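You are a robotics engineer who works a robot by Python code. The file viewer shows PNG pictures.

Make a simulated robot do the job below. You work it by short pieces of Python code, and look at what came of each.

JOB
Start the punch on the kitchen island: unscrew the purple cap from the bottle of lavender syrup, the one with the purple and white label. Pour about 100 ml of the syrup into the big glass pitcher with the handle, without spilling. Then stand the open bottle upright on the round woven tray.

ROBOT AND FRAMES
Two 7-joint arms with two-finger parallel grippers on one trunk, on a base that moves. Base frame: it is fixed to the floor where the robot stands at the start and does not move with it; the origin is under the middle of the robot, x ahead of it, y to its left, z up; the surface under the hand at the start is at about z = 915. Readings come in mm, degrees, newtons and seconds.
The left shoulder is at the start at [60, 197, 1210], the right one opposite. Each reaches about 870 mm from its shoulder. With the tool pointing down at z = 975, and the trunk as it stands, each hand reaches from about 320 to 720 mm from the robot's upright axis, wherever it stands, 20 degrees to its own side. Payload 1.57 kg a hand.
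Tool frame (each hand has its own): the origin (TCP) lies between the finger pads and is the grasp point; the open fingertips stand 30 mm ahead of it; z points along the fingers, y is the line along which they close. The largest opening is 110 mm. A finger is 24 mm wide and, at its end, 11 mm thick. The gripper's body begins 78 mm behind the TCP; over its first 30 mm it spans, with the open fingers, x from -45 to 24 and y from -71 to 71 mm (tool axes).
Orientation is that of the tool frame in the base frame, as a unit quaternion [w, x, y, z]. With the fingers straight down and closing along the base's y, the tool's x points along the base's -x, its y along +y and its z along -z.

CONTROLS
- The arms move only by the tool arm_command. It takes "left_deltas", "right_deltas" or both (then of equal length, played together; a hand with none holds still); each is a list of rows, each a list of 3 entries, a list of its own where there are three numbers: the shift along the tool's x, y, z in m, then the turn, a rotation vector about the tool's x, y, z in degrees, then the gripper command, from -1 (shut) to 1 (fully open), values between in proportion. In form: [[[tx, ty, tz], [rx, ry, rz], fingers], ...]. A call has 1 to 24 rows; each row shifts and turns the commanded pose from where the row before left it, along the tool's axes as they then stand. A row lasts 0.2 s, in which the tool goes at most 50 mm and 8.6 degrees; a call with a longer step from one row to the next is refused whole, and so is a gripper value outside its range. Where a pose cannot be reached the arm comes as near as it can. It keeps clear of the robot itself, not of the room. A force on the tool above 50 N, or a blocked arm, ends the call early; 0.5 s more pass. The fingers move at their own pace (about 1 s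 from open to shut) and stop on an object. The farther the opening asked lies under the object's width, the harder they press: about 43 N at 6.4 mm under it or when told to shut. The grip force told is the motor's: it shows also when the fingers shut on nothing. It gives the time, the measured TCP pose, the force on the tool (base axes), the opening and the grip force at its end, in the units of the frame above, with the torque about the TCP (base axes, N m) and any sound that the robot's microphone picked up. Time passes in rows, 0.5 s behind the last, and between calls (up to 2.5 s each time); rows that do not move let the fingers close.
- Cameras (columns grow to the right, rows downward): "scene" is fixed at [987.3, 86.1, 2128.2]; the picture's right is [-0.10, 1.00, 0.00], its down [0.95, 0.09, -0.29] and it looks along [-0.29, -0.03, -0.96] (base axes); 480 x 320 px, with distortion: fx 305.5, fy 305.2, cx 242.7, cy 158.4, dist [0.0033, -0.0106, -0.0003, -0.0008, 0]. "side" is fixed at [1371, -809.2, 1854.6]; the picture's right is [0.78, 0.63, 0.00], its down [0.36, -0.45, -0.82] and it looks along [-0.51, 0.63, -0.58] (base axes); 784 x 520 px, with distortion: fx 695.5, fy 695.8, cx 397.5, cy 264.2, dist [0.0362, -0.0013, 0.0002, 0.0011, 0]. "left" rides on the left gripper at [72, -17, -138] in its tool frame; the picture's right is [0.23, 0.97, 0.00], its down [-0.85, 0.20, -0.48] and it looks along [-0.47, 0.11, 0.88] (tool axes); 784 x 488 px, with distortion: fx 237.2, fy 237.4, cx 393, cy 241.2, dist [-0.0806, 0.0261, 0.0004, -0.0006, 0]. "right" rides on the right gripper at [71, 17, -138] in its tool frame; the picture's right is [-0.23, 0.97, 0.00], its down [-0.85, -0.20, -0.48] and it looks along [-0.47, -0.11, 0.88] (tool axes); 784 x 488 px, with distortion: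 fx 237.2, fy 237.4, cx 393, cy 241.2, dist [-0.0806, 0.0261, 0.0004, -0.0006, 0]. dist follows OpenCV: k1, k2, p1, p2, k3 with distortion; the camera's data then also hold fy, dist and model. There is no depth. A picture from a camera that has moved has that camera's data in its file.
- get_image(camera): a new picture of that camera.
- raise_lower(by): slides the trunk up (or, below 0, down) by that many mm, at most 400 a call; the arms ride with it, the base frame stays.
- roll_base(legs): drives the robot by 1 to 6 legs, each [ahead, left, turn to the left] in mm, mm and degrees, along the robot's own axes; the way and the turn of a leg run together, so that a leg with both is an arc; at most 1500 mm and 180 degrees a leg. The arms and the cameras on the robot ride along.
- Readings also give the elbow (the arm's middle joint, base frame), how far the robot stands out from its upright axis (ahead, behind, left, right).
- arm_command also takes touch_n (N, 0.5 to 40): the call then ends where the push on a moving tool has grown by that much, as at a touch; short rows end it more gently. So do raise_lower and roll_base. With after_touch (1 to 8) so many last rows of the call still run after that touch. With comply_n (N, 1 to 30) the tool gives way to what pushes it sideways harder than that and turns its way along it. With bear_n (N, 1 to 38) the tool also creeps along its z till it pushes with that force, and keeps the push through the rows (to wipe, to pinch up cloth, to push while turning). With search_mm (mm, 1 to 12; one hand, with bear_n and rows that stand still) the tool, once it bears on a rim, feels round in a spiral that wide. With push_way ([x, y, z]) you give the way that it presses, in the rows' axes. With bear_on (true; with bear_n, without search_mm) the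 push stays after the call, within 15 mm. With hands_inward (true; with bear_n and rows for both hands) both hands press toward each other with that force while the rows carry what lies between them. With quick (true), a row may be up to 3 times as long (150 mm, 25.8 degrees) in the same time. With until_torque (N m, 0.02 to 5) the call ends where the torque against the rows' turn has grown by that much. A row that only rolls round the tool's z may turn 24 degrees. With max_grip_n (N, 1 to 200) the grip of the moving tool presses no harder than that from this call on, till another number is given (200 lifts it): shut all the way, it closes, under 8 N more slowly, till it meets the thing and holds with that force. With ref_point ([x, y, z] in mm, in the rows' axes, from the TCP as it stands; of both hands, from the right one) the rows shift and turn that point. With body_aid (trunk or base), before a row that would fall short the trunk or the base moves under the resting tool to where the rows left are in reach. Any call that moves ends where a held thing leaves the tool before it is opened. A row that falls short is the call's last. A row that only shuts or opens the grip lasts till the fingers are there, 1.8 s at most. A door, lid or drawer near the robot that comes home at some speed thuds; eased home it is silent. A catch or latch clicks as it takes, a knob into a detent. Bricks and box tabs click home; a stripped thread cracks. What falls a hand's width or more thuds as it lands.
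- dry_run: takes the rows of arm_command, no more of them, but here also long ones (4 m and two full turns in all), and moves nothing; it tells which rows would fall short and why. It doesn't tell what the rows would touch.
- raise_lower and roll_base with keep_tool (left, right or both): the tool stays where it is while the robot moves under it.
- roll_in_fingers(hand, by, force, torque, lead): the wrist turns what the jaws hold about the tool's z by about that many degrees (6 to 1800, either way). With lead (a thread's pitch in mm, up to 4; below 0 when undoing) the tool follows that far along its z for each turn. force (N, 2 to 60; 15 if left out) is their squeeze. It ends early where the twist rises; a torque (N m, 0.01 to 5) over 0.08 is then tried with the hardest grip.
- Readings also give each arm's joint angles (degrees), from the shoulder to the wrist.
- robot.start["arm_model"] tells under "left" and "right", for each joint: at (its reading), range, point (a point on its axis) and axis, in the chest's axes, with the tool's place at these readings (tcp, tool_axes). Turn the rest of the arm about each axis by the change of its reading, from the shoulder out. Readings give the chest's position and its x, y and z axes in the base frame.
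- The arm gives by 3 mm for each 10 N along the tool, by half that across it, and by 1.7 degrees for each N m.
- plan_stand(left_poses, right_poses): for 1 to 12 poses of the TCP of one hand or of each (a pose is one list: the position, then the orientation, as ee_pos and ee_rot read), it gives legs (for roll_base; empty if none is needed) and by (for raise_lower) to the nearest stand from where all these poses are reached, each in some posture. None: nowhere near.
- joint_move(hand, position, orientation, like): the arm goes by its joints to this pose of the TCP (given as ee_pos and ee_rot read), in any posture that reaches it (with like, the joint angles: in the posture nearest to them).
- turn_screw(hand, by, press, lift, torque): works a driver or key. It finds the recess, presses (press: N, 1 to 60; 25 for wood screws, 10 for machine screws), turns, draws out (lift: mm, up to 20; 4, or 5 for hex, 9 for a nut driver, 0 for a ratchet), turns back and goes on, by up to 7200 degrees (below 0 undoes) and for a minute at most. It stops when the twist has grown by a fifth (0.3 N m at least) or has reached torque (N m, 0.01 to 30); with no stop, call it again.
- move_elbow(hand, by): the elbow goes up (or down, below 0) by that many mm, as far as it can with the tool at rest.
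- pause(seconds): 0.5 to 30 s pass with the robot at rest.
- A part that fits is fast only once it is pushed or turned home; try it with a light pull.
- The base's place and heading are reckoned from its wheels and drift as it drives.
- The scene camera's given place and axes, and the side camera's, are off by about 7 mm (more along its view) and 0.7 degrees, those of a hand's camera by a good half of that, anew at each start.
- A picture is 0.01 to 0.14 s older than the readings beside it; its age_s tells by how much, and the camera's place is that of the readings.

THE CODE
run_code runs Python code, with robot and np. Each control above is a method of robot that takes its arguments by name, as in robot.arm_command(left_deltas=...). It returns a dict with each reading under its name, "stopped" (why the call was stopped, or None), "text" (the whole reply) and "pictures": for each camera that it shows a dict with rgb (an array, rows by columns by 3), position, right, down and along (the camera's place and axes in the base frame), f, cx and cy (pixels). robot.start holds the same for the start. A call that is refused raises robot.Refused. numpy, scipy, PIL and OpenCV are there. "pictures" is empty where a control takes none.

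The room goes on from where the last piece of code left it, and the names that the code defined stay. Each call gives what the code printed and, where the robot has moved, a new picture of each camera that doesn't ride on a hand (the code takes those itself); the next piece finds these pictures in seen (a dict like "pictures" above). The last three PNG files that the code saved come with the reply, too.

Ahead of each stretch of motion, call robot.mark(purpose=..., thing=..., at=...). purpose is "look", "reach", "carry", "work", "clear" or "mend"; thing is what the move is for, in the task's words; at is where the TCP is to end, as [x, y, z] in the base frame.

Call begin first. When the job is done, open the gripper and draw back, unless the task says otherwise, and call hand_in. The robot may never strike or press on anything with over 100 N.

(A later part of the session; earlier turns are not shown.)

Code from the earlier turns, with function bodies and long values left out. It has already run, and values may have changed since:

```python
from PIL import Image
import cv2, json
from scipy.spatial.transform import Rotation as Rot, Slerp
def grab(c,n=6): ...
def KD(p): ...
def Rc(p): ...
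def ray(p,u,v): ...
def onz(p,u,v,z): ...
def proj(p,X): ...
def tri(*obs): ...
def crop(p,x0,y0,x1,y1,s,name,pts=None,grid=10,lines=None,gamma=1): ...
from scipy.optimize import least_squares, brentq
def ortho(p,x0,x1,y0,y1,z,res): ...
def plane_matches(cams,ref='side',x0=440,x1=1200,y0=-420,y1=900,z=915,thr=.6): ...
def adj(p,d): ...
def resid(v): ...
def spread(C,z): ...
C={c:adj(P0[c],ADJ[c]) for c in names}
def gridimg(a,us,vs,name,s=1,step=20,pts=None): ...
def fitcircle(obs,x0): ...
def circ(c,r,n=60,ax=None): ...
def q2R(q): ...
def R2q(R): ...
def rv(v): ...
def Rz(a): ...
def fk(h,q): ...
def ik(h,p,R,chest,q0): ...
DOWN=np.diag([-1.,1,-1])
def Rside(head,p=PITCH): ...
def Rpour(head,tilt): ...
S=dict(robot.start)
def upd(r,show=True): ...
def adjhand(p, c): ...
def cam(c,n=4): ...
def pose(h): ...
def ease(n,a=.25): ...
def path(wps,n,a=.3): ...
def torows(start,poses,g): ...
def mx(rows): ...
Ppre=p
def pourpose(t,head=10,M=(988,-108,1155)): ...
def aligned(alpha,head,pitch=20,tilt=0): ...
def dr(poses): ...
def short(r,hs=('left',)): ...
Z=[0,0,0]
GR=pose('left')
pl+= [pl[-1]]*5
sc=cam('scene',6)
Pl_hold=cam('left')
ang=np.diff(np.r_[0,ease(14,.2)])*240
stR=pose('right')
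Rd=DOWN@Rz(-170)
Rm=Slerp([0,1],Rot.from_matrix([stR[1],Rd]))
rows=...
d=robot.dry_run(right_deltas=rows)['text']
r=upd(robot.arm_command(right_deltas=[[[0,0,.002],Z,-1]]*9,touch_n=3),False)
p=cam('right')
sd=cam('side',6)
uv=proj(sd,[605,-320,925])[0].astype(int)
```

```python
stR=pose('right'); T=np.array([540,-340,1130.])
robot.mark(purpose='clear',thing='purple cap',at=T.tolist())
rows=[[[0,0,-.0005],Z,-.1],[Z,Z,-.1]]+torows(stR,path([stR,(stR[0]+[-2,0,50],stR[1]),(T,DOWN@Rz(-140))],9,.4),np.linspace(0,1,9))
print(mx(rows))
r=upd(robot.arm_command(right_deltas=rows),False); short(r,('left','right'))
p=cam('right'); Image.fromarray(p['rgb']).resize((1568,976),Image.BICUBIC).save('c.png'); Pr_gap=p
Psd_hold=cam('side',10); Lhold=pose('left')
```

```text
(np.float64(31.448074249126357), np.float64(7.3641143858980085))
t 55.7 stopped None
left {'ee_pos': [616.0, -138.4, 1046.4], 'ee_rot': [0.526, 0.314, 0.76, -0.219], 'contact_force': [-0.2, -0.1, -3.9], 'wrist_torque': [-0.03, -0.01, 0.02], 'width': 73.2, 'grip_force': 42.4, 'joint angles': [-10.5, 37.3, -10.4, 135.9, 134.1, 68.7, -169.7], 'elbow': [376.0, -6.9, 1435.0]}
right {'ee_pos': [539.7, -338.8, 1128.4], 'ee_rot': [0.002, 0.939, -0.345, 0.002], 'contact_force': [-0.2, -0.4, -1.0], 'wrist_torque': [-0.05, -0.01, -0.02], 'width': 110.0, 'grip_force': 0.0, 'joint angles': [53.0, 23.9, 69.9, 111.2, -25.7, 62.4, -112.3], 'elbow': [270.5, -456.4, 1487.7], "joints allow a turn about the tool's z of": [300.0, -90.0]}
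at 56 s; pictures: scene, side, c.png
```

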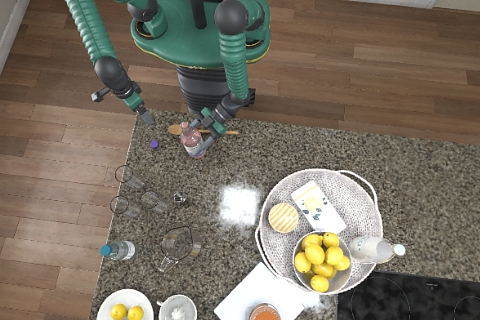

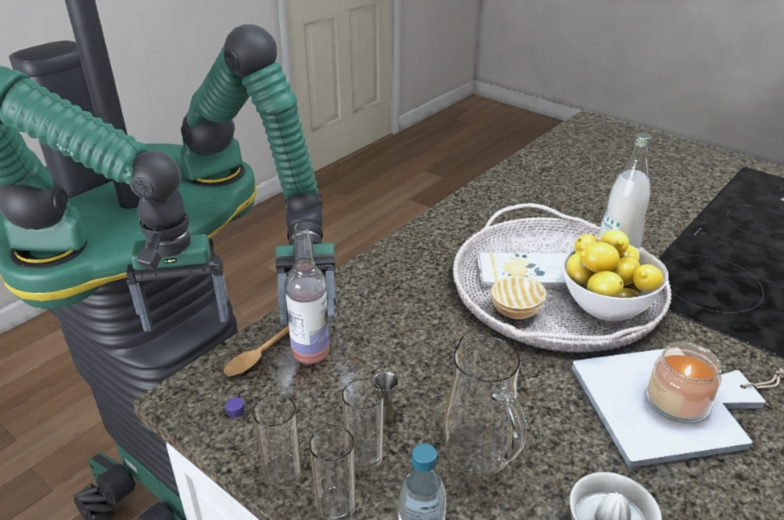

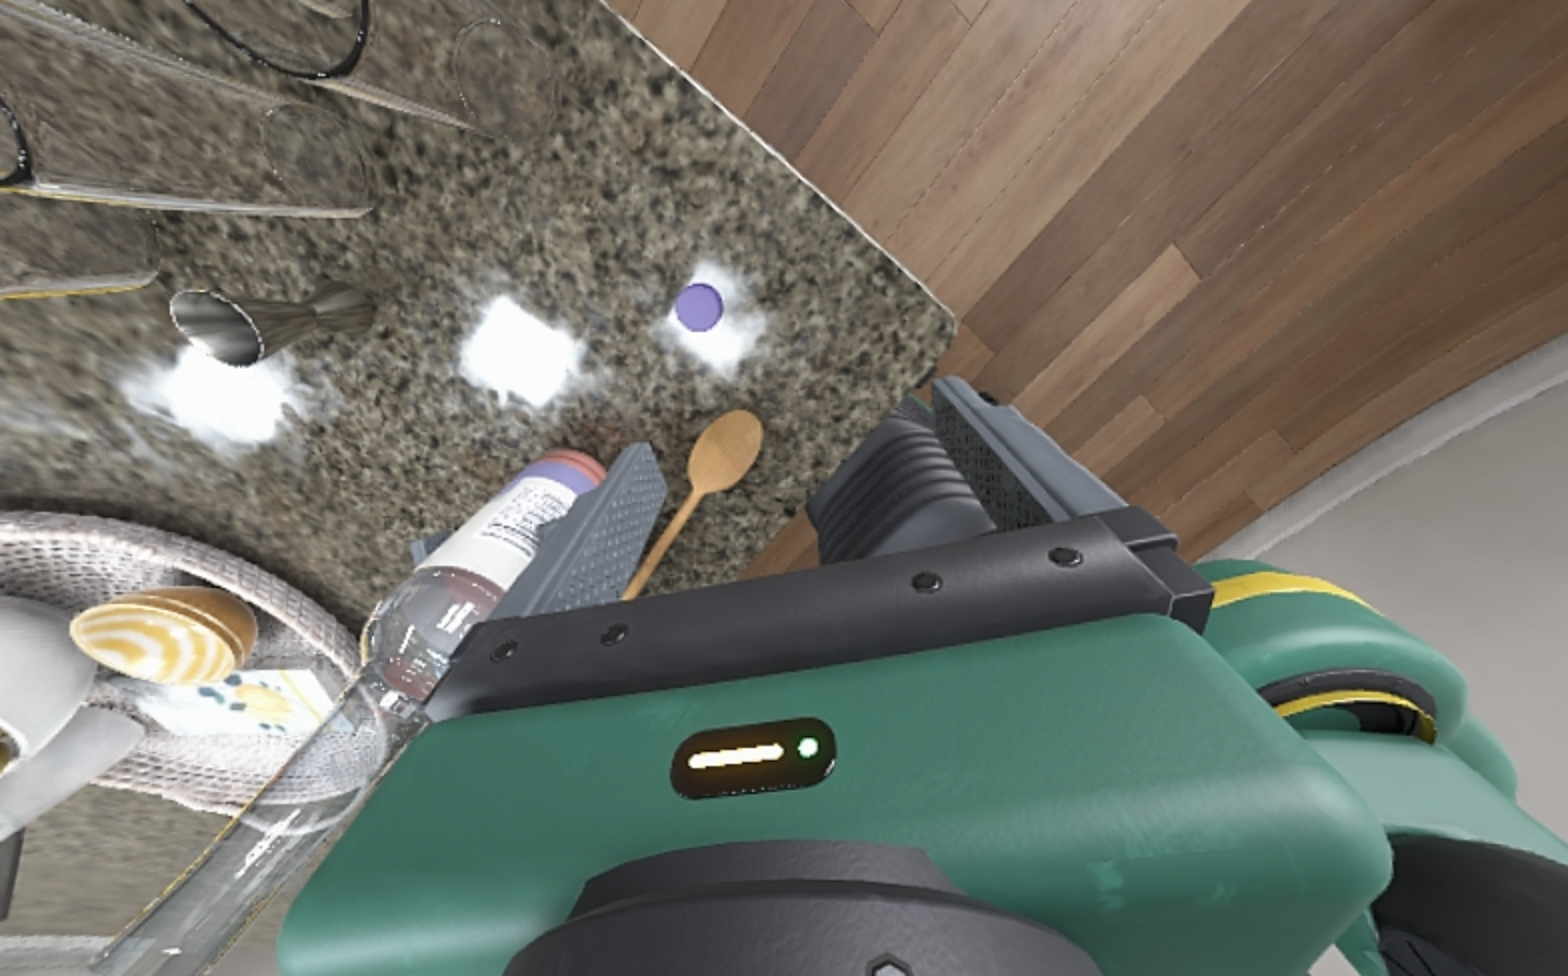

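```python
b_t=GR[1].T@[0,0,1.]; HG=113
def bottle(ps=None):
    p,R=ps or pose('left'); a=R@b_t; return p-HG*a,a
def unwrap(p,base,ax,name,res=.25,prof=None):
    v=base+150*ax-p['position']; e=np.cross(v,ax); e/=np.linalg.norm(e)
    us=np.arange(-60,60,res); hs=np.arange(310,-30,-res)
    Hh,U=np.meshgrid(hs,us,indexing='ij')
    uv=proj(p,base+Hh.reshape(-1,1)*ax+U.reshape(-1,1)*e).reshape(*U.shape,2).astype(np.float32)
    a=cv2.remap(p['rgb'],uv[...,0],uv[...,1],cv2.INTER_CUBIC); gridimg(a,us,hs,name,step=10); return np.array(Image.open(name))
ba,ax=bottle(); print(ba,ax)
im=[unwrap(C['side'],np.array([709.5,-62.5,913]),np.array([0,0,1.]),'t.png'),unwrap(Psd_hold,ba+[3,0,-2],ax,'t.png'),unwrap(Pr_gap,ba,ax,'t.png'),unwrap(Ppre,np.array([709,-62.5,916]),np.array([0,0,1.]),'t.png')]
import os; os.remove('t.png')
Image.fromarray(np.hstack(im)).save('a.png')
p=cam('left',6); Pl_up=p
Image.fromarray(np.hstack([Pl_hold['rgb'][0:280,320:510],p['rgb'][0:280,320:510]])).resize((380*4,280*4),Image.BICUBIC).save('b.png')
```

```text
[ 615.12 -137.51  933.41] [ 0.01 -0.01  1.  ]
at 56 s; pictures: a.png, b.png
```

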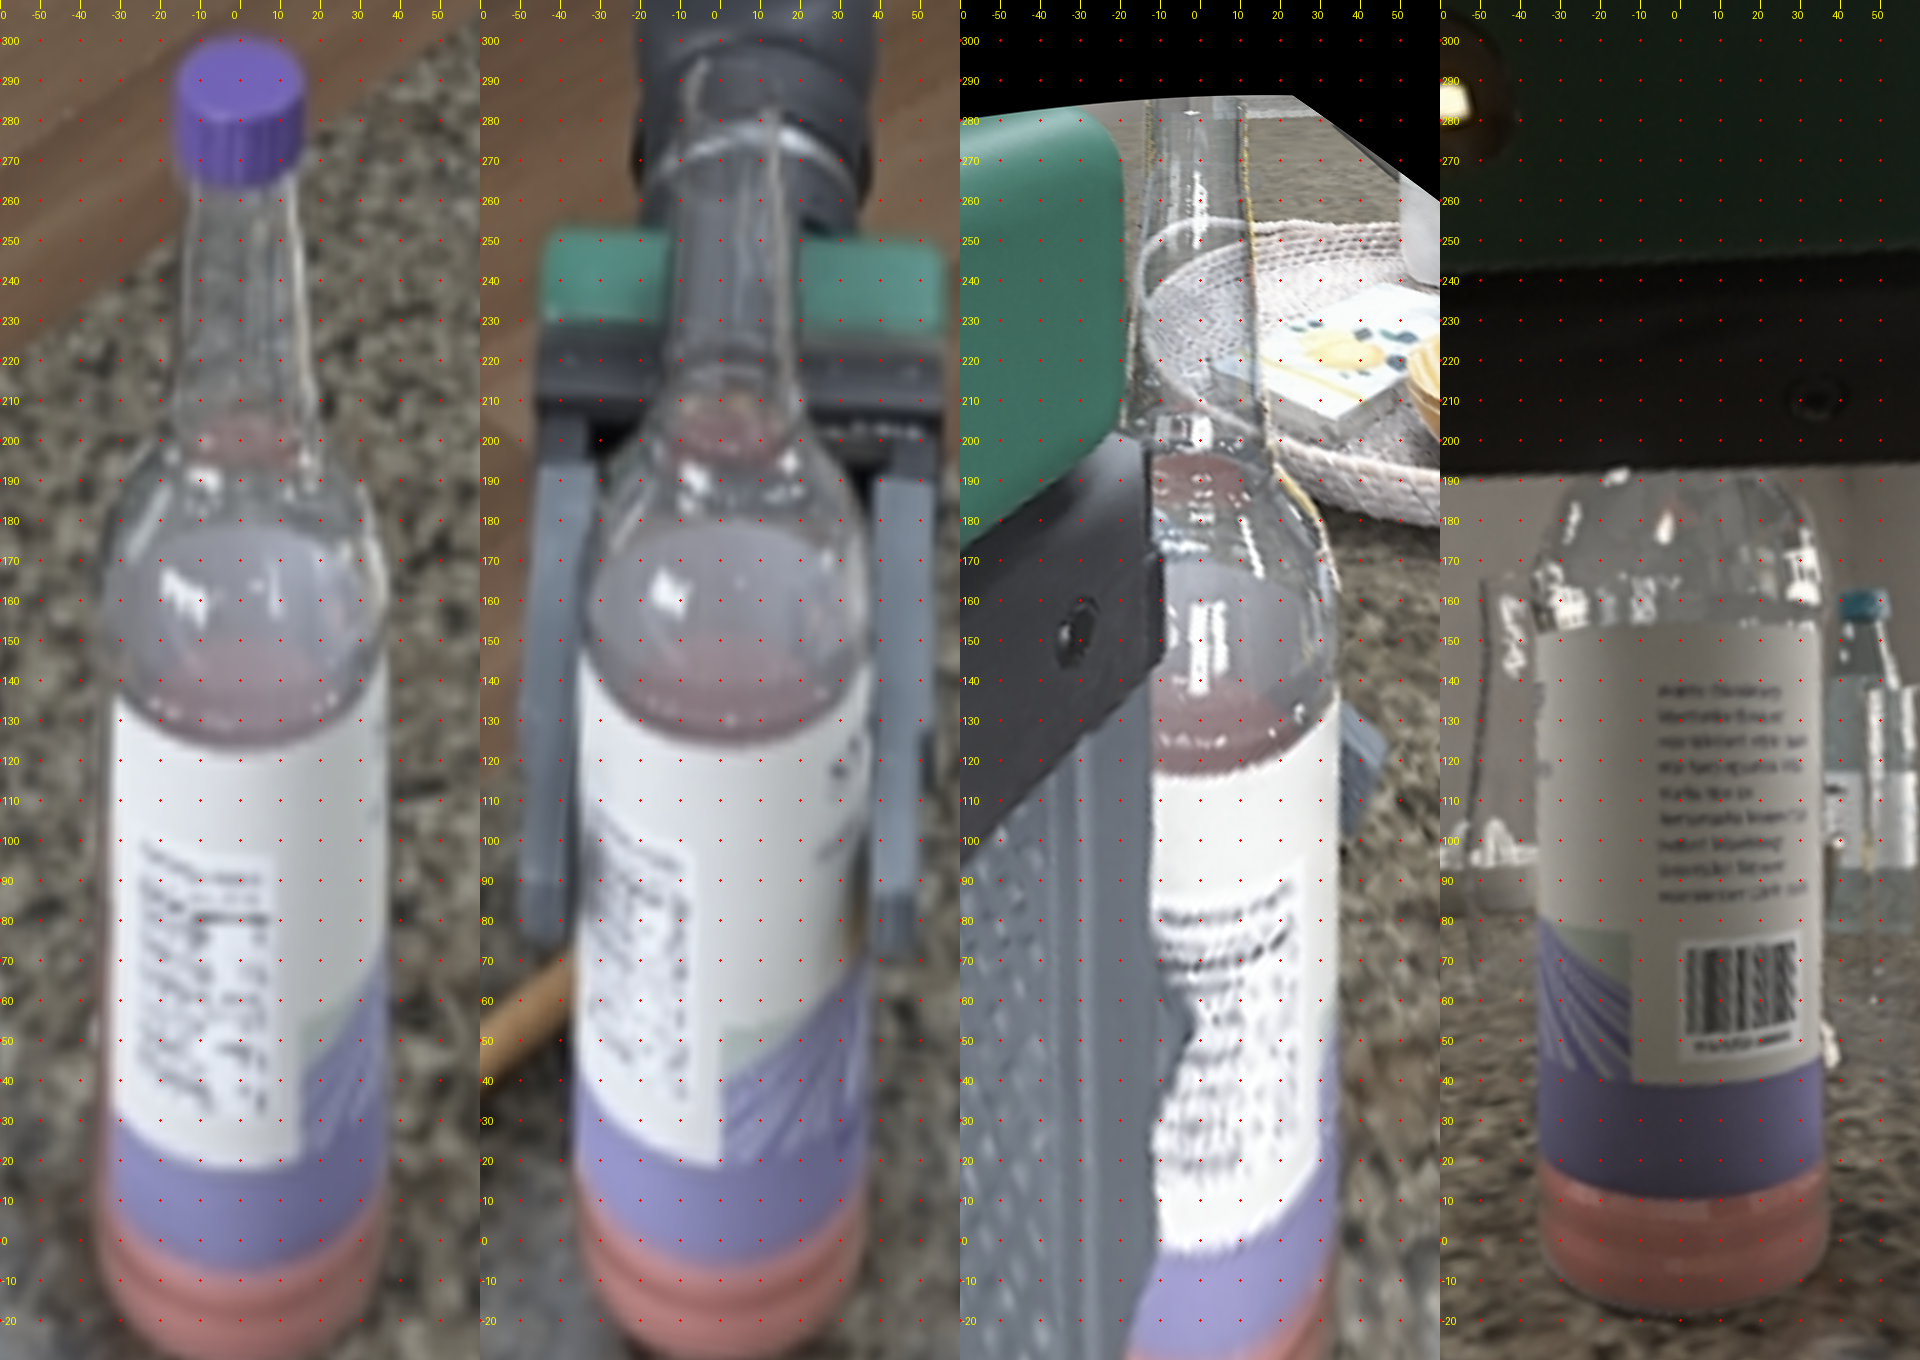

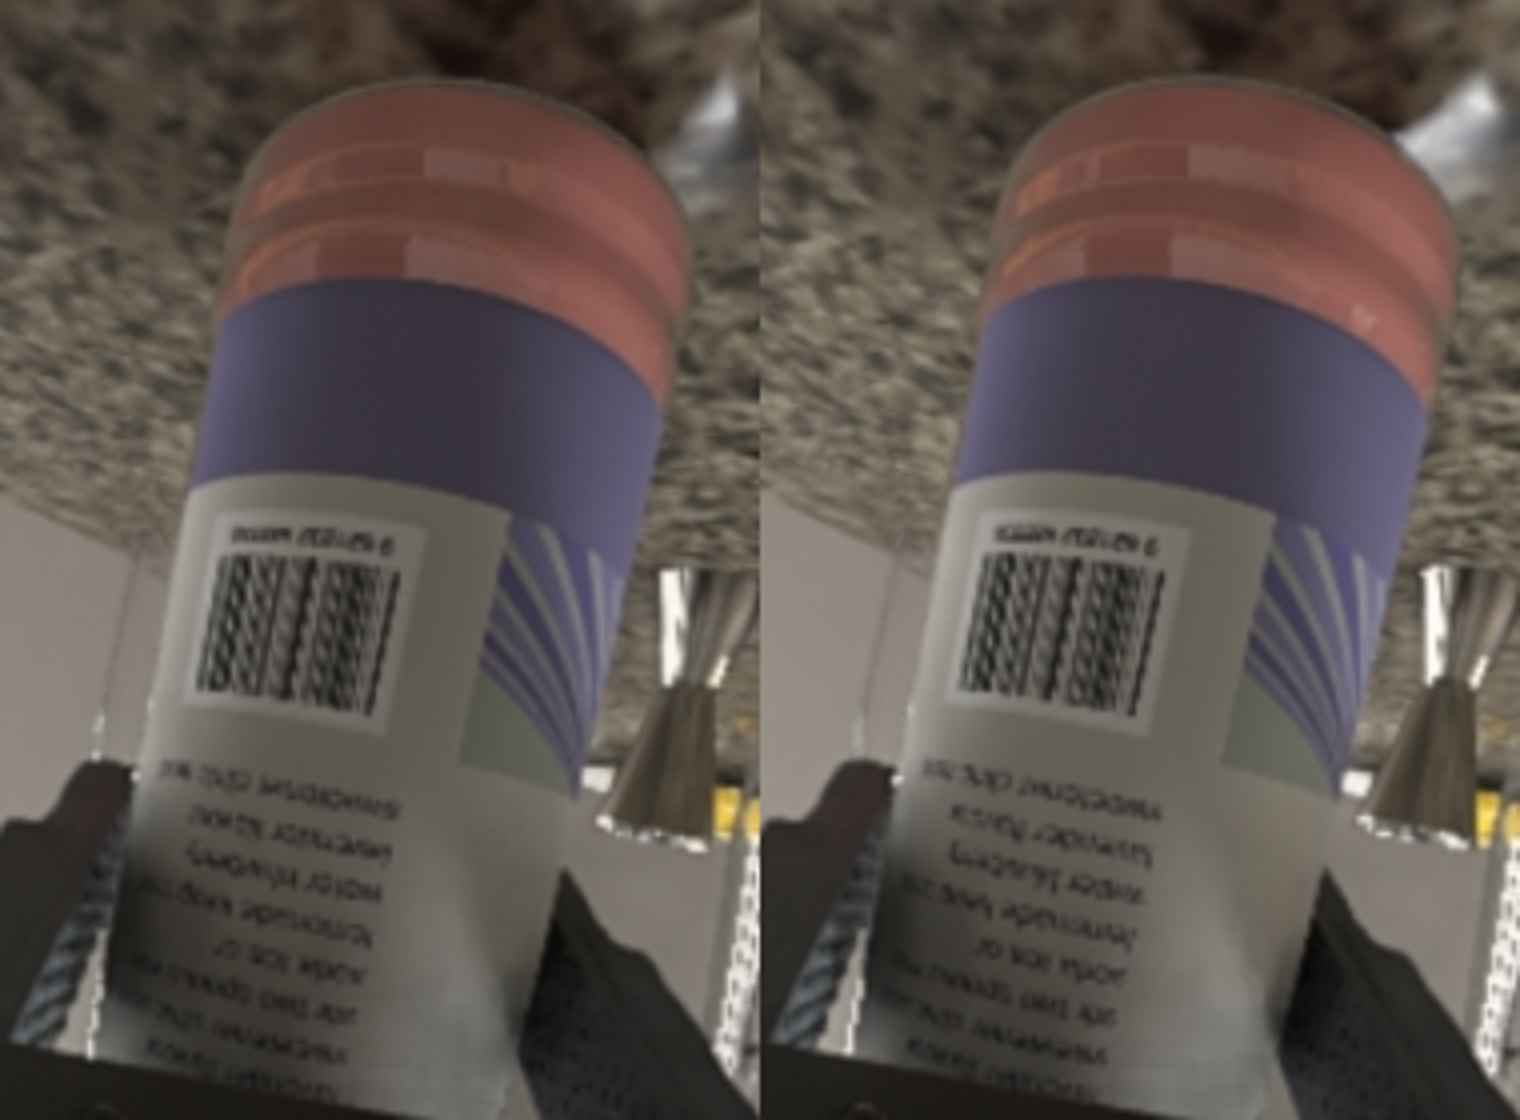

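```python
PH=np.array([[2,31],[8,35],[160,35],[170,33],[180,28.5],[190,20.5],[195,18],[200,17],[210,15.7],[230,14],[250,12.6],[270,11.5],[288,11]])
hh=np.arange(2.25,288,.5); rr_=np.interp(hh,*PH.T)
def vol(tilt,lev):  # lev: height of the surface over the centre of the bottle's base
    t=np.radians(tilt); d=np.clip((lev-hh*np.cos(t))/max(np.sin(t),1e-6)/rr_,-1,1)
    return (rr_**2*(np.pi/2+np.arcsin(d)+d*np.sqrt(1-d*d))).sum()*.5/1000
def lip(t): t=np.radians(t); return 288*np.cos(t)-11*np.sin(t)
print(vol(0,122.5),vol(0,300),[(t,round(vol(t,lip(t)))) for t in range(76,91)])
chest=np.array(S['chest position'])+[4.2,.5,-3.3]
q0=np.array(S['left_joint angles']); print(fk('left',q0)[0]+chest,pose('left')[0])
def Rb(head,tilt):
    R=Rside(0); a=R@b_t; c=np.cross(a,[0,0,1.]); return Rz(head)@rv([tilt,0,0])@Rot.from_rotvec(c).as_matrix()@R
def pp(tilt,M,head=10):
    R=Rb(head,tilt); return (np.array(M,float)-R@b_t*175,R)
for tgt,like in [((np.array([880,50,1110.]),Rb(8,15)),[5,60,20,85,25,-35,-50]),(pp(45,(975,-95,1215)),[0,75,25,50,50,-40,-110])]:
    q1,e,pts=ik('left',*tgt,chest,np.array(like,float)); print(q1.round(),round(e,2),pts.round())
    for s_ in np.linspace(0,1,9):
        a,b,_=fk('left',q0+(q1-q0)*s_); ba,ax=bottle((a+chest,b)); print('  ',(a+chest).round(),ba.round(),np.degrees(np.arccos(ax[2])).round())
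```

```text
461.19976418099753 750.9537528299522 [(76, 701), (77, 688), (78, 672), (79, 653), (80, 629), (81, 598), (82, 562), (83, 522), (84, 479), (85, 435), (86, 390), (87, 345), (88, 299), (89, 254), (90, 211)]
[ 618.27 -135.92 1047.36] [ 616.  -138.4 1046.4]
[  8.  49.  17.  89.  35. -36. -52.] 0.0 [[ 422.   54. 1386.]
 [ 657.   -3. 1190.]]
   [ 618. -136. 1047.] [ 618. -135.  934.] 0.0
   [ 608. -149. 1006.] [ 579. -144.  896.] 15.0
   [ 605. -142.  970.] [ 556. -125.  869.] 27.0
   [ 617. -118.  943.] [557. -89. 852.] 36.0
   [650. -82. 931.] [584. -46. 846.] 41.0
   [701. -42. 939.] [637.  -3. 854.] 41.0
   [763.  -4. 971.] [709.  34. 880.] 36.0
   [ 827.   28. 1029.] [792.  62. 927.] 26.0
   [ 880.   50. 1110.] [ 876.   79. 1001.] 15.0
[   2.   71.   25.   55.   52.  -46. -107.] 0.0 [[ 471.   21. 1280.]
 [ 739.  -70. 1150.]]
   [ 618. -136. 1047.] [ 618. -135.  934.] 0.0
   [ 629. -160.  999.] [ 612. -146.  888.] 11.0
   [ 648. -166.  959.] [ 622. -135.  853.] 21.0
   [ 682. -158.  930.] [ 654. -110.  832.] 30.0
   [ 733. -139.  918.] [707. -77. 828.] 37.0
   [ 797. -112.  928.] [773. -40. 845.] 42.0
   [863. -76. 962.] [842.   1. 883.] 45.0
   [ 920.  -30. 1019.] [901.  49. 940.] 46.0
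   [ 954.   27. 1091.] [ 940.  106. 1011.] 45.0
at 56 s; pictures: none, as the robot has not moved
```

```python
end=[pp(45,(975,-95,1215)),pp(78,(986,-108,1160)),pp(92,(986,-108,1150))]
def dr(poses):
    t=robot.dry_run(left_deltas=torows(pose('left'),poses,-1))['text']; return 'OK' if t.startswith('every') else t[27:130]
for pos in [(960,60,1130),(975,70,1127),(960,110,1150),(930,110,1200),(900,60,1180),(860,60,1200)]:
  for head,pit in [(3,20),(15,20),(25,20),(10,35),(25,35)]:
    print(pos,head,pit,dr([(np.array([760,-20,1100.]),Rside(-25)),(np.array(pos,float),Rside(head,pit))]+end))
```

```text
(960, 60, 1130) 3 20  row 3, 4, 5 (row 3: the arm would meet the robot's body; short by 29.0 mm and 26.0 degrees; another po
(960, 60, 1130) 15 20  row 3, 4, 5 (row 3: the arm would meet the robot's body; short by 40.0 mm and 35.0 degrees; another po
(960, 60, 1130) 25 20  row 2, 3, 4, 5 (row 2: the arm would meet the robot's body; short by 105.0 mm and 25.0 degrees; anothe
(960, 60, 1130) 10 35 OK
(960, 60, 1130) 25 35 OK
(975, 70, 1127) 3 20  row 3, 4, 5 (row 3: the arm would meet the robot's body; short by 28.0 mm and 22.0 degrees; another po
(975, 70, 1127) 15 20  row 3 (row 3: the arm would meet the robot's body; short by 34.0 mm and 26.0 degrees; another posture 
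(975, 70, 1127) 25 20  row 2, 3, 4, 5 (row 2: the arm would meet the robot's body; short by 103.0 mm and 22.0 degrees; anothe
(975, 70, 1127) 10 35 OK
(975, 70, 1127) 25 35  row 2 (row 2: the arm is stretched; short by 6.0 mm and 1.0 degrees; another posture of the arm reache
(960, 110, 1150) 3 20  row 3, 4, 5 (row 3: the arm would meet the robot's body; short by 45.0 mm and 20.0 degrees; another po
(960, 110, 1150) 15 20  row 3, 4, 5 (row 3: the arm would meet the robot's body; short by 58.0 mm and 26.0 degrees; another po
(960, 110, 1150) 25 20  row 3 (row 3: the arm would meet the robot's body; short by 55.0 mm and 26.0 degrees; another posture 
(960, 110, 1150) 10 35 OK
(960, 110, 1150) 25 35 OK
(930, 110, 1200) 3 20  row 3, 4, 5 (row 3: the arm would meet the robot's body; short by 69.0 mm and 23.0 degrees; another po
(930, 110, 1200) 15 20  row 3, 4, 5 (row 3: the arm would meet the robot's body; short by 93.0 mm and 31.0 degrees; another po
(930, 110, 1200) 25 20  row 3 (row 3: the arm would meet the robot's body; short by 110.0 mm and 37.0 degrees; another posture
(930, 110, 1200) 10 35 OK
(930, 110, 1200) 25 35 OK
(900, 60, 1180) 3 20  row 3, 4, 5 (row 3: the arm would meet the robot's body; short by 72.0 mm and 31.0 degrees; another po
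(900, 60, 1180) 15 20  row 2, 3, 4, 5 (row 2: the arm would meet the robot's body; short by 39.0 mm and 9.0 degrees; another 
(900, 60, 1180) 25 20  row 2, 3, 4, 5 (row 2: the arm would meet the robot's body; short by 89.0 mm and 25.0 degrees; another
(900, 60, 1180) 10 35 OK
(900, 60, 1180) 25 35  row 3 (row 3: the arm would meet the robot's body; short by 30.0 mm and 15.0 degrees; another posture 
(860, 60, 1200) 3 20  row 3, 4, 5 (row 3: the arm would meet the robot's body; short by 110.0 mm and 34.0 degrees; another p
(860, 60, 1200) 15 20  row 2, 3, 4, 5 (row 2: the arm would meet the robot's body; short by 47.0 mm and 12.0 degrees; another
(860, 60, 1200) 25 20  row 2, 3, 4, 5 (row 2: the arm would meet the robot's body; short by 83.0 mm and 26.0 degrees; another
(860, 60, 1200) 10 35 OK
(860, 60, 1200) 25 35  row 3 (row 3: the arm would meet the robot's body; short by 80.0 mm and 28.0 degrees; another posture
at 56 s; pictures: scene, side
```

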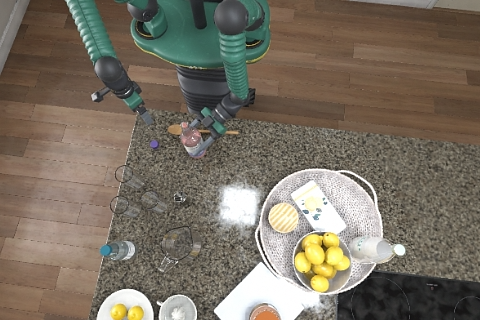

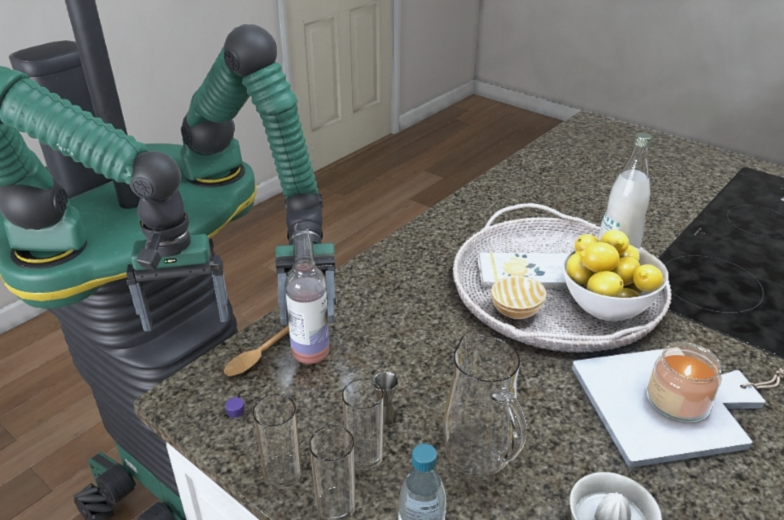

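```python
st=pose('left')
W=[st,(np.array([745,-45,1100.]),Rside(-25,27)),(np.array([915,60,1160.]),Rside(10,37))]
ps=path(W,18,.3); rows=torows(st,ps,-1); print(mx(rows))
d=dr(ps+end); print(d); assert d=='OK'
robot.mark(purpose='carry',thing='bottle of lavender syrup',at=end[1][0].tolist())
r=upd(robot.arm_command(left_deltas=rows),False); short(r)
print(dr(end))
```

```text
(np.float64(27.89268327979503), np.float64(4.658209130633881))
OK
t 60.5 stopped None
left {'ee_pos': [913.6, 59.8, 1159.8], 'ee_rot': [0.446, -0.078, 0.891, 0.039], 'contact_force': [-0.5, -1.0, -3.6], 'wrist_torque': [0.01, -0.12, 0.0], 'width': 73.2, 'grip_force': 42.2, 'joint angles': [9.7, 48.8, 17.9, 64.2, 125.0, -21.9, -130.6], 'elbow': [417.4, 60.3, 1389.8], "joints allow a turn about the tool's z of": [50.0, -320.0]}
OK
at 61 s; pictures: scene, side
```

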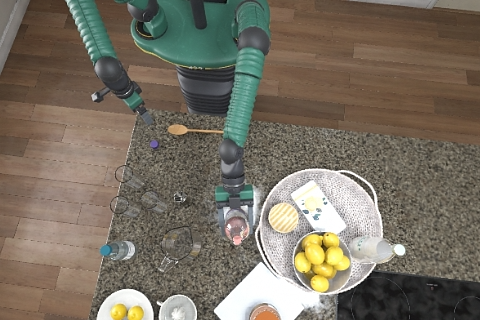

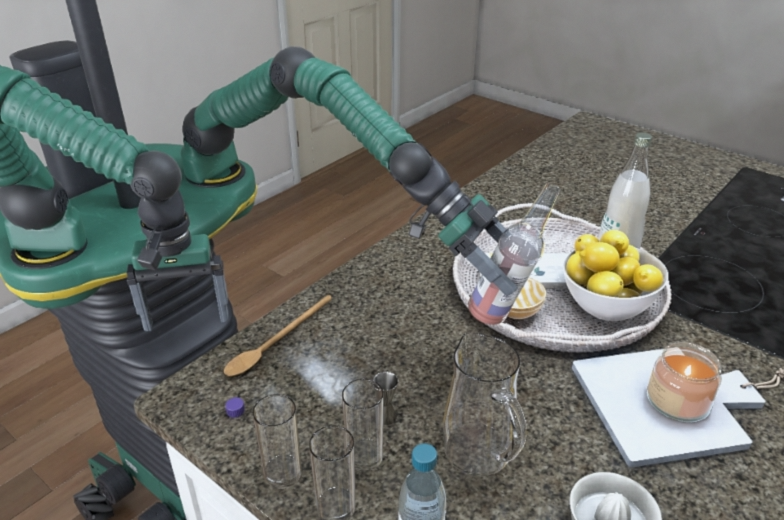

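```python
st=pose('left')
W=[st,pp(45,(975,-68,1245)),pp(74,(985,-105,1172))]
ps=path(W,20,.35); rows=torows(st,ps,-1); print(mx(rows))
PC=np.array([987,-117,1123.])
rim=np.vstack([circ(PC,50),[[930,-90,1125]]])
def clear(ps_):
    ba,ax=bottle(ps_); h=((rim-ba)@ax).clip(0,288); return (np.linalg.norm(rim-ba-np.outer(h,ax),axis=1)-np.interp(h,*PH.T)-1.5).min()
print([round(clear(x)) for x in ps])
d=dr(ps+[pp(91,(985,-105,1155))]); print(d); assert d=='OK'
robot.mark(purpose='work',thing='lavender syrup, poured into the glass pitcher',at=pp(87,(985,-105,1156))[0].tolist())
r=upd(robot.arm_command(left_deltas=rows),False); short(r)
r=upd(robot.pause(seconds=2),False); short(r)
def tilt(): return np.degrees(np.arccos(bottle()[1][2]))
def look(n=4,over=True):
    global sd,sc,pl
    ba,ax=bottle(); print('tilt %.2f'%tilt(),'mouth',ba+288*ax,'clear %.0f'%clear(pose('left')))
    sd=cam('side',n); sc=cam('scene',n); pl=cam('left',n)
    m=circ(ba+288*ax+[3,0,-2],12.5,14,ax)
    crop(sd,425,220,655,490,4,'a.png',pts=proj(sd,m) if over else None)
    crop(sc,150,205,280,285,8,'b.png',pts=proj(sc,m) if over else None)
    crop(pl,340,0,520,150,6,'c.png')
look()
```

```text
(np.float64(7.397917640219982), np.float64(5.210824430711549))
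[107, 106, 104, 101, 97, 92, 87, 81, 77, 76, 74, 68, 61, 53, 45, 37, 31, 26, 23, 22]
OK
t 65.4 stopped None
left {'ee_pos': [956.1, 62.4, 1125.2], 'ee_rot': [0.416, 0.288, 0.683, 0.528], 'contact_force': [-0.3, 0.4, -3.3], 'wrist_torque': [-0.14, -0.01, 0.0], 'width': 73.2, 'grip_force': 42.1, 'joint angles': [-20.3, 71.8, -28.5, 53.7, 78.3, -32.5, -114.4], 'elbow': [456.2, -65.6, 1275.1], "joints allow a turn about the tool's z of": [50.0, -300.0]}
t 67.4 stopped None
left {'ee_pos': [956.1, 62.3, 1125.3], 'ee_rot': [0.416, 0.288, 0.682, 0.528], 'contact_force': [-0.1, 0.4, -4.3], 'mean force': [-0.11, 0.09, -3.82], 'wrist_torque': [-0.18, -0.03, 0.0], 'width': 73.2, 'grip_force': 42.7, 'joint angles': [-20.3, 71.8, -28.4, 53.7, 78.4, -32.5, -114.5], 'elbow': [456.2, -65.6, 1275.1]}
tilt 73.87 mouth [ 984.4  -103.41 1173.91] clear 24
at 67 s; pictures: scene, side, a.png, b.png, c.png
```

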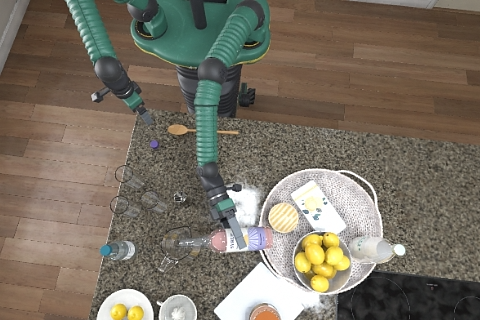

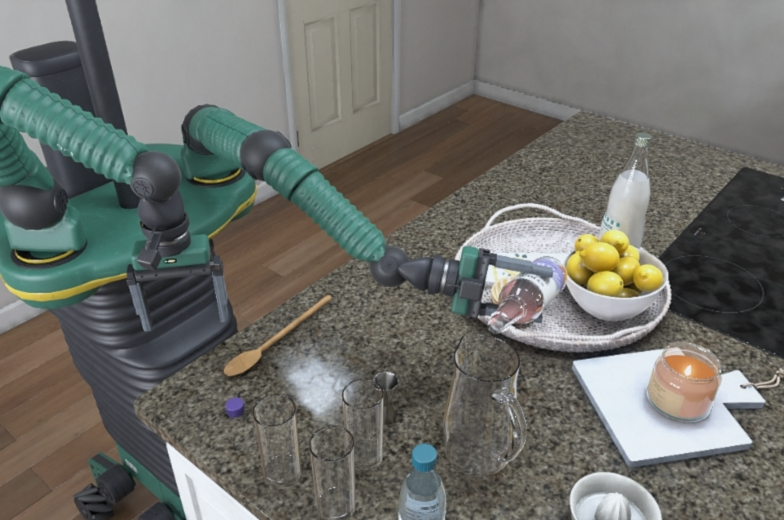

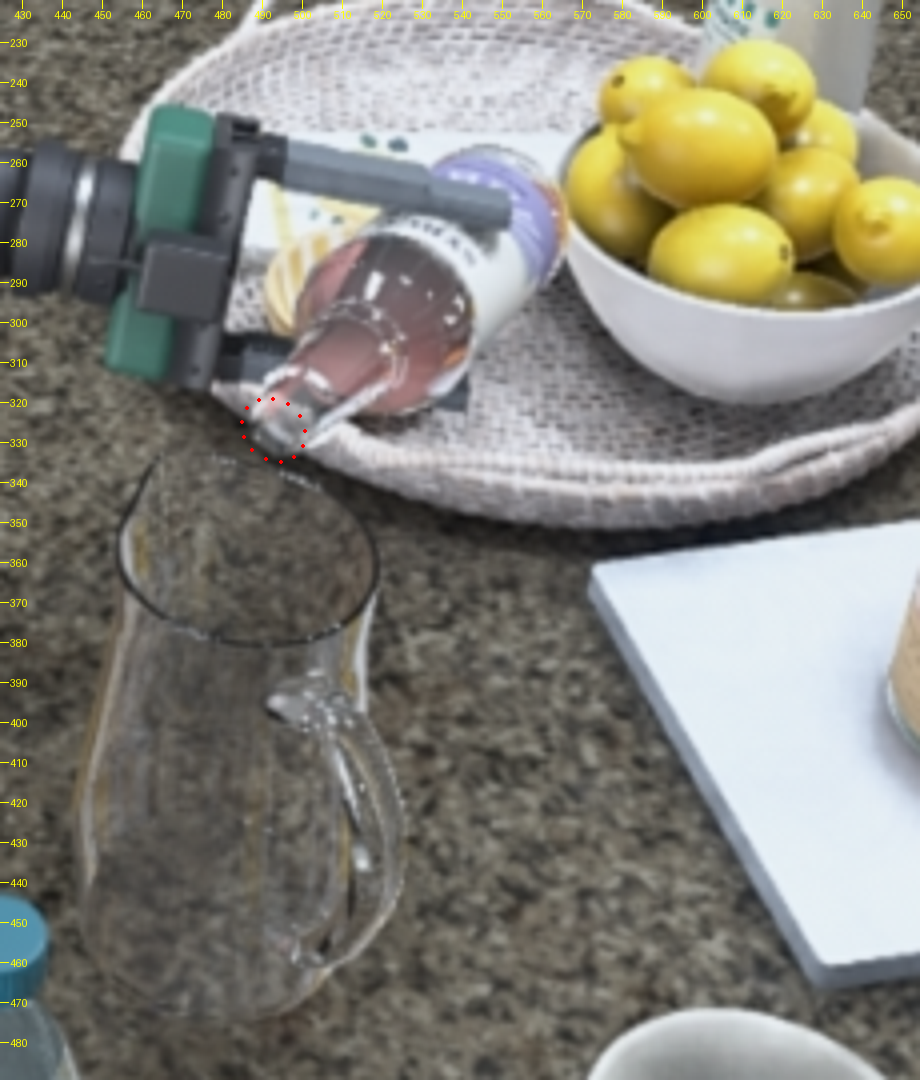

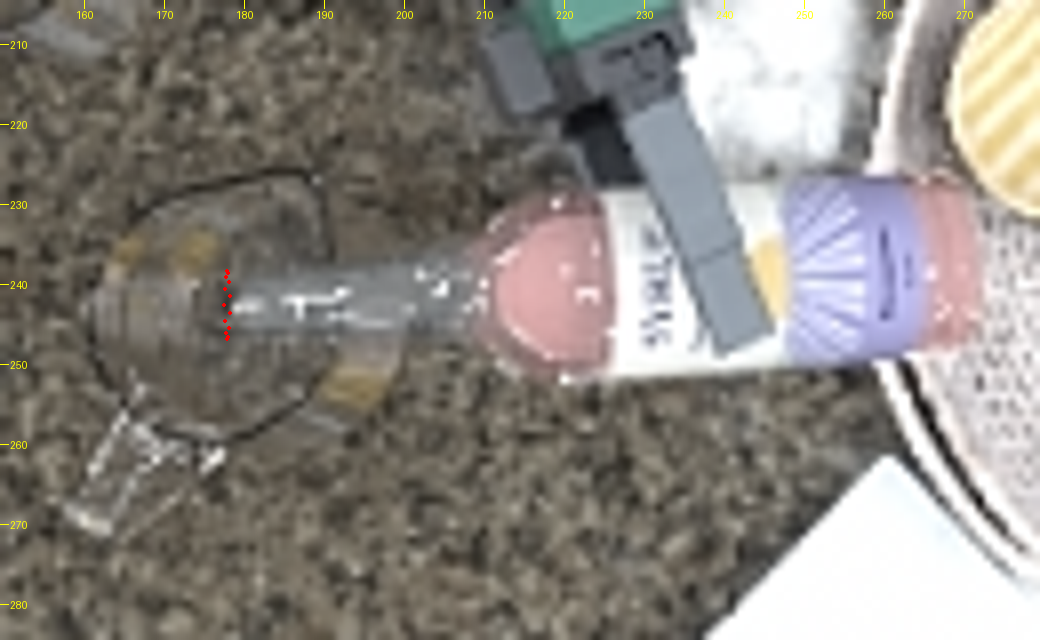

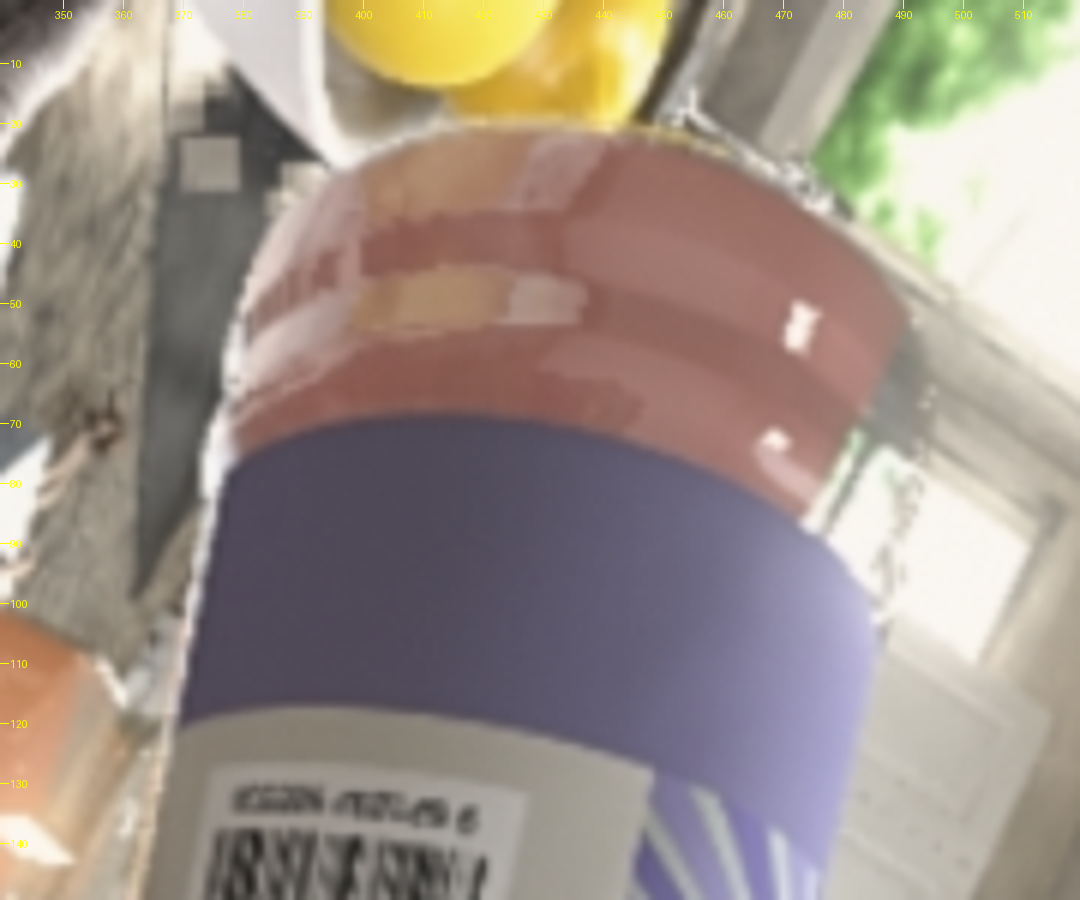

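```python
P74=pl; L74=pose('left')
Image.fromarray(np.hstack([Pl_up['rgb'][0:310,290:520],pl['rgb'][0:310,290:520]])).resize((460*4,310*4),Image.BICUBIC).save('b.png')
def cyl(p,ps_,r=35.,name=None):
    ba,ax=bottle(ps_); ey=ps_[1][:,1]; ey=ey-ax*(ey@ax); ey/=np.linalg.norm(ey); en=np.cross(ey,ax); en*=np.sign(en@(p['position']-ba))
    ys=np.arange(-33,33,.1); hs=np.arange(0,90,.1); Hh,Y=np.meshgrid(hs,ys,indexing='ij')
    X=ba+Hh.reshape(-1,1)*ax+Y.reshape(-1,1)*ey+np.sqrt(r*r-Y*Y).reshape(-1,1)*en
    uv=proj(p,X).reshape(*Y.shape,2).astype(np.float32); a=cv2.remap(p['rgb'],uv[...,0],uv[...,1],cv2.INTER_CUBIC)
    if name: gridimg(a,ys,hs,name,step=5)
    return a
cyl(Pl_up,Lhold,name='a.png'); A=np.array(Image.open('a.png')); cyl(pl,L74,name='a.png'); Image.fromarray(np.hstack([A,np.array(Image.open('a.png'))])).save('a.png')
def ylev(t,V,h=20):
    lev=brentq(lambda l:vol(t,l)-V,-40,300); t=np.radians(t); return (lev-h*np.cos(t))/np.sin(t)
for t in (72,73,74,75,76,80,84,86,87,88): print(t,[round(ylev(t,V),1) for V in (460,440,420,380,360,340)])
for p,L in((Pl_up,Lhold),(pl,L74)): print(L[1].T@(p['position']-L[0]),(L[1].T@p['along']*100))
```

```text
72 [np.float64(34.9), np.float64(32.8), np.float64(30.9), np.float64(27.0), np.float64(25.1), np.float64(23.2)]
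73 [np.float64(33.2), np.float64(31.2), np.float64(29.3), np.float64(25.6), np.float64(23.7), np.float64(21.9)]
74 [np.float64(31.5), np.float64(29.6), np.float64(27.8), np.float64(24.1), np.float64(22.3), np.float64(20.5)]
75 [np.float64(29.9), np.float64(28.1), np.float64(26.3), np.float64(22.7), np.float64(21.0), np.float64(19.2)]
76 [np.float64(28.3), np.float64(26.6), np.float64(24.8), np.float64(21.3), np.float64(19.6), np.float64(17.9)]
80 [np.float64(22.2), np.float64(20.6), np.float64(19.0), np.float64(15.8), np.float64(14.2), np.float64(12.6)]
84 [np.float64(15.8), np.float64(14.4), np.float64(13.0), np.float64(10.1), np.float64(8.7), np.float64(7.2)]
86 [np.float64(12.4), np.float64(11.1), np.float64(9.7), np.float64(7.1), np.float64(5.7), np.float64(4.3)]
87 [np.float64(10.7), np.float64(9.3), np.float64(8.0), np.float64(5.4), np.float64(4.1), np.float64(2.7)]
88 [np.float64(8.9), np.float64(7.6), np.float64(6.3), np.float64(3.7), np.float64(2.4), np.float64(1.1)]
[  70.2   -18.38 -141.3 ] [-46.88  11.02  87.65]
[  70.7   -19.2  -139.88] [-46.83  11.15  87.64]
at 67 s; pictures: b.png, a.png
```

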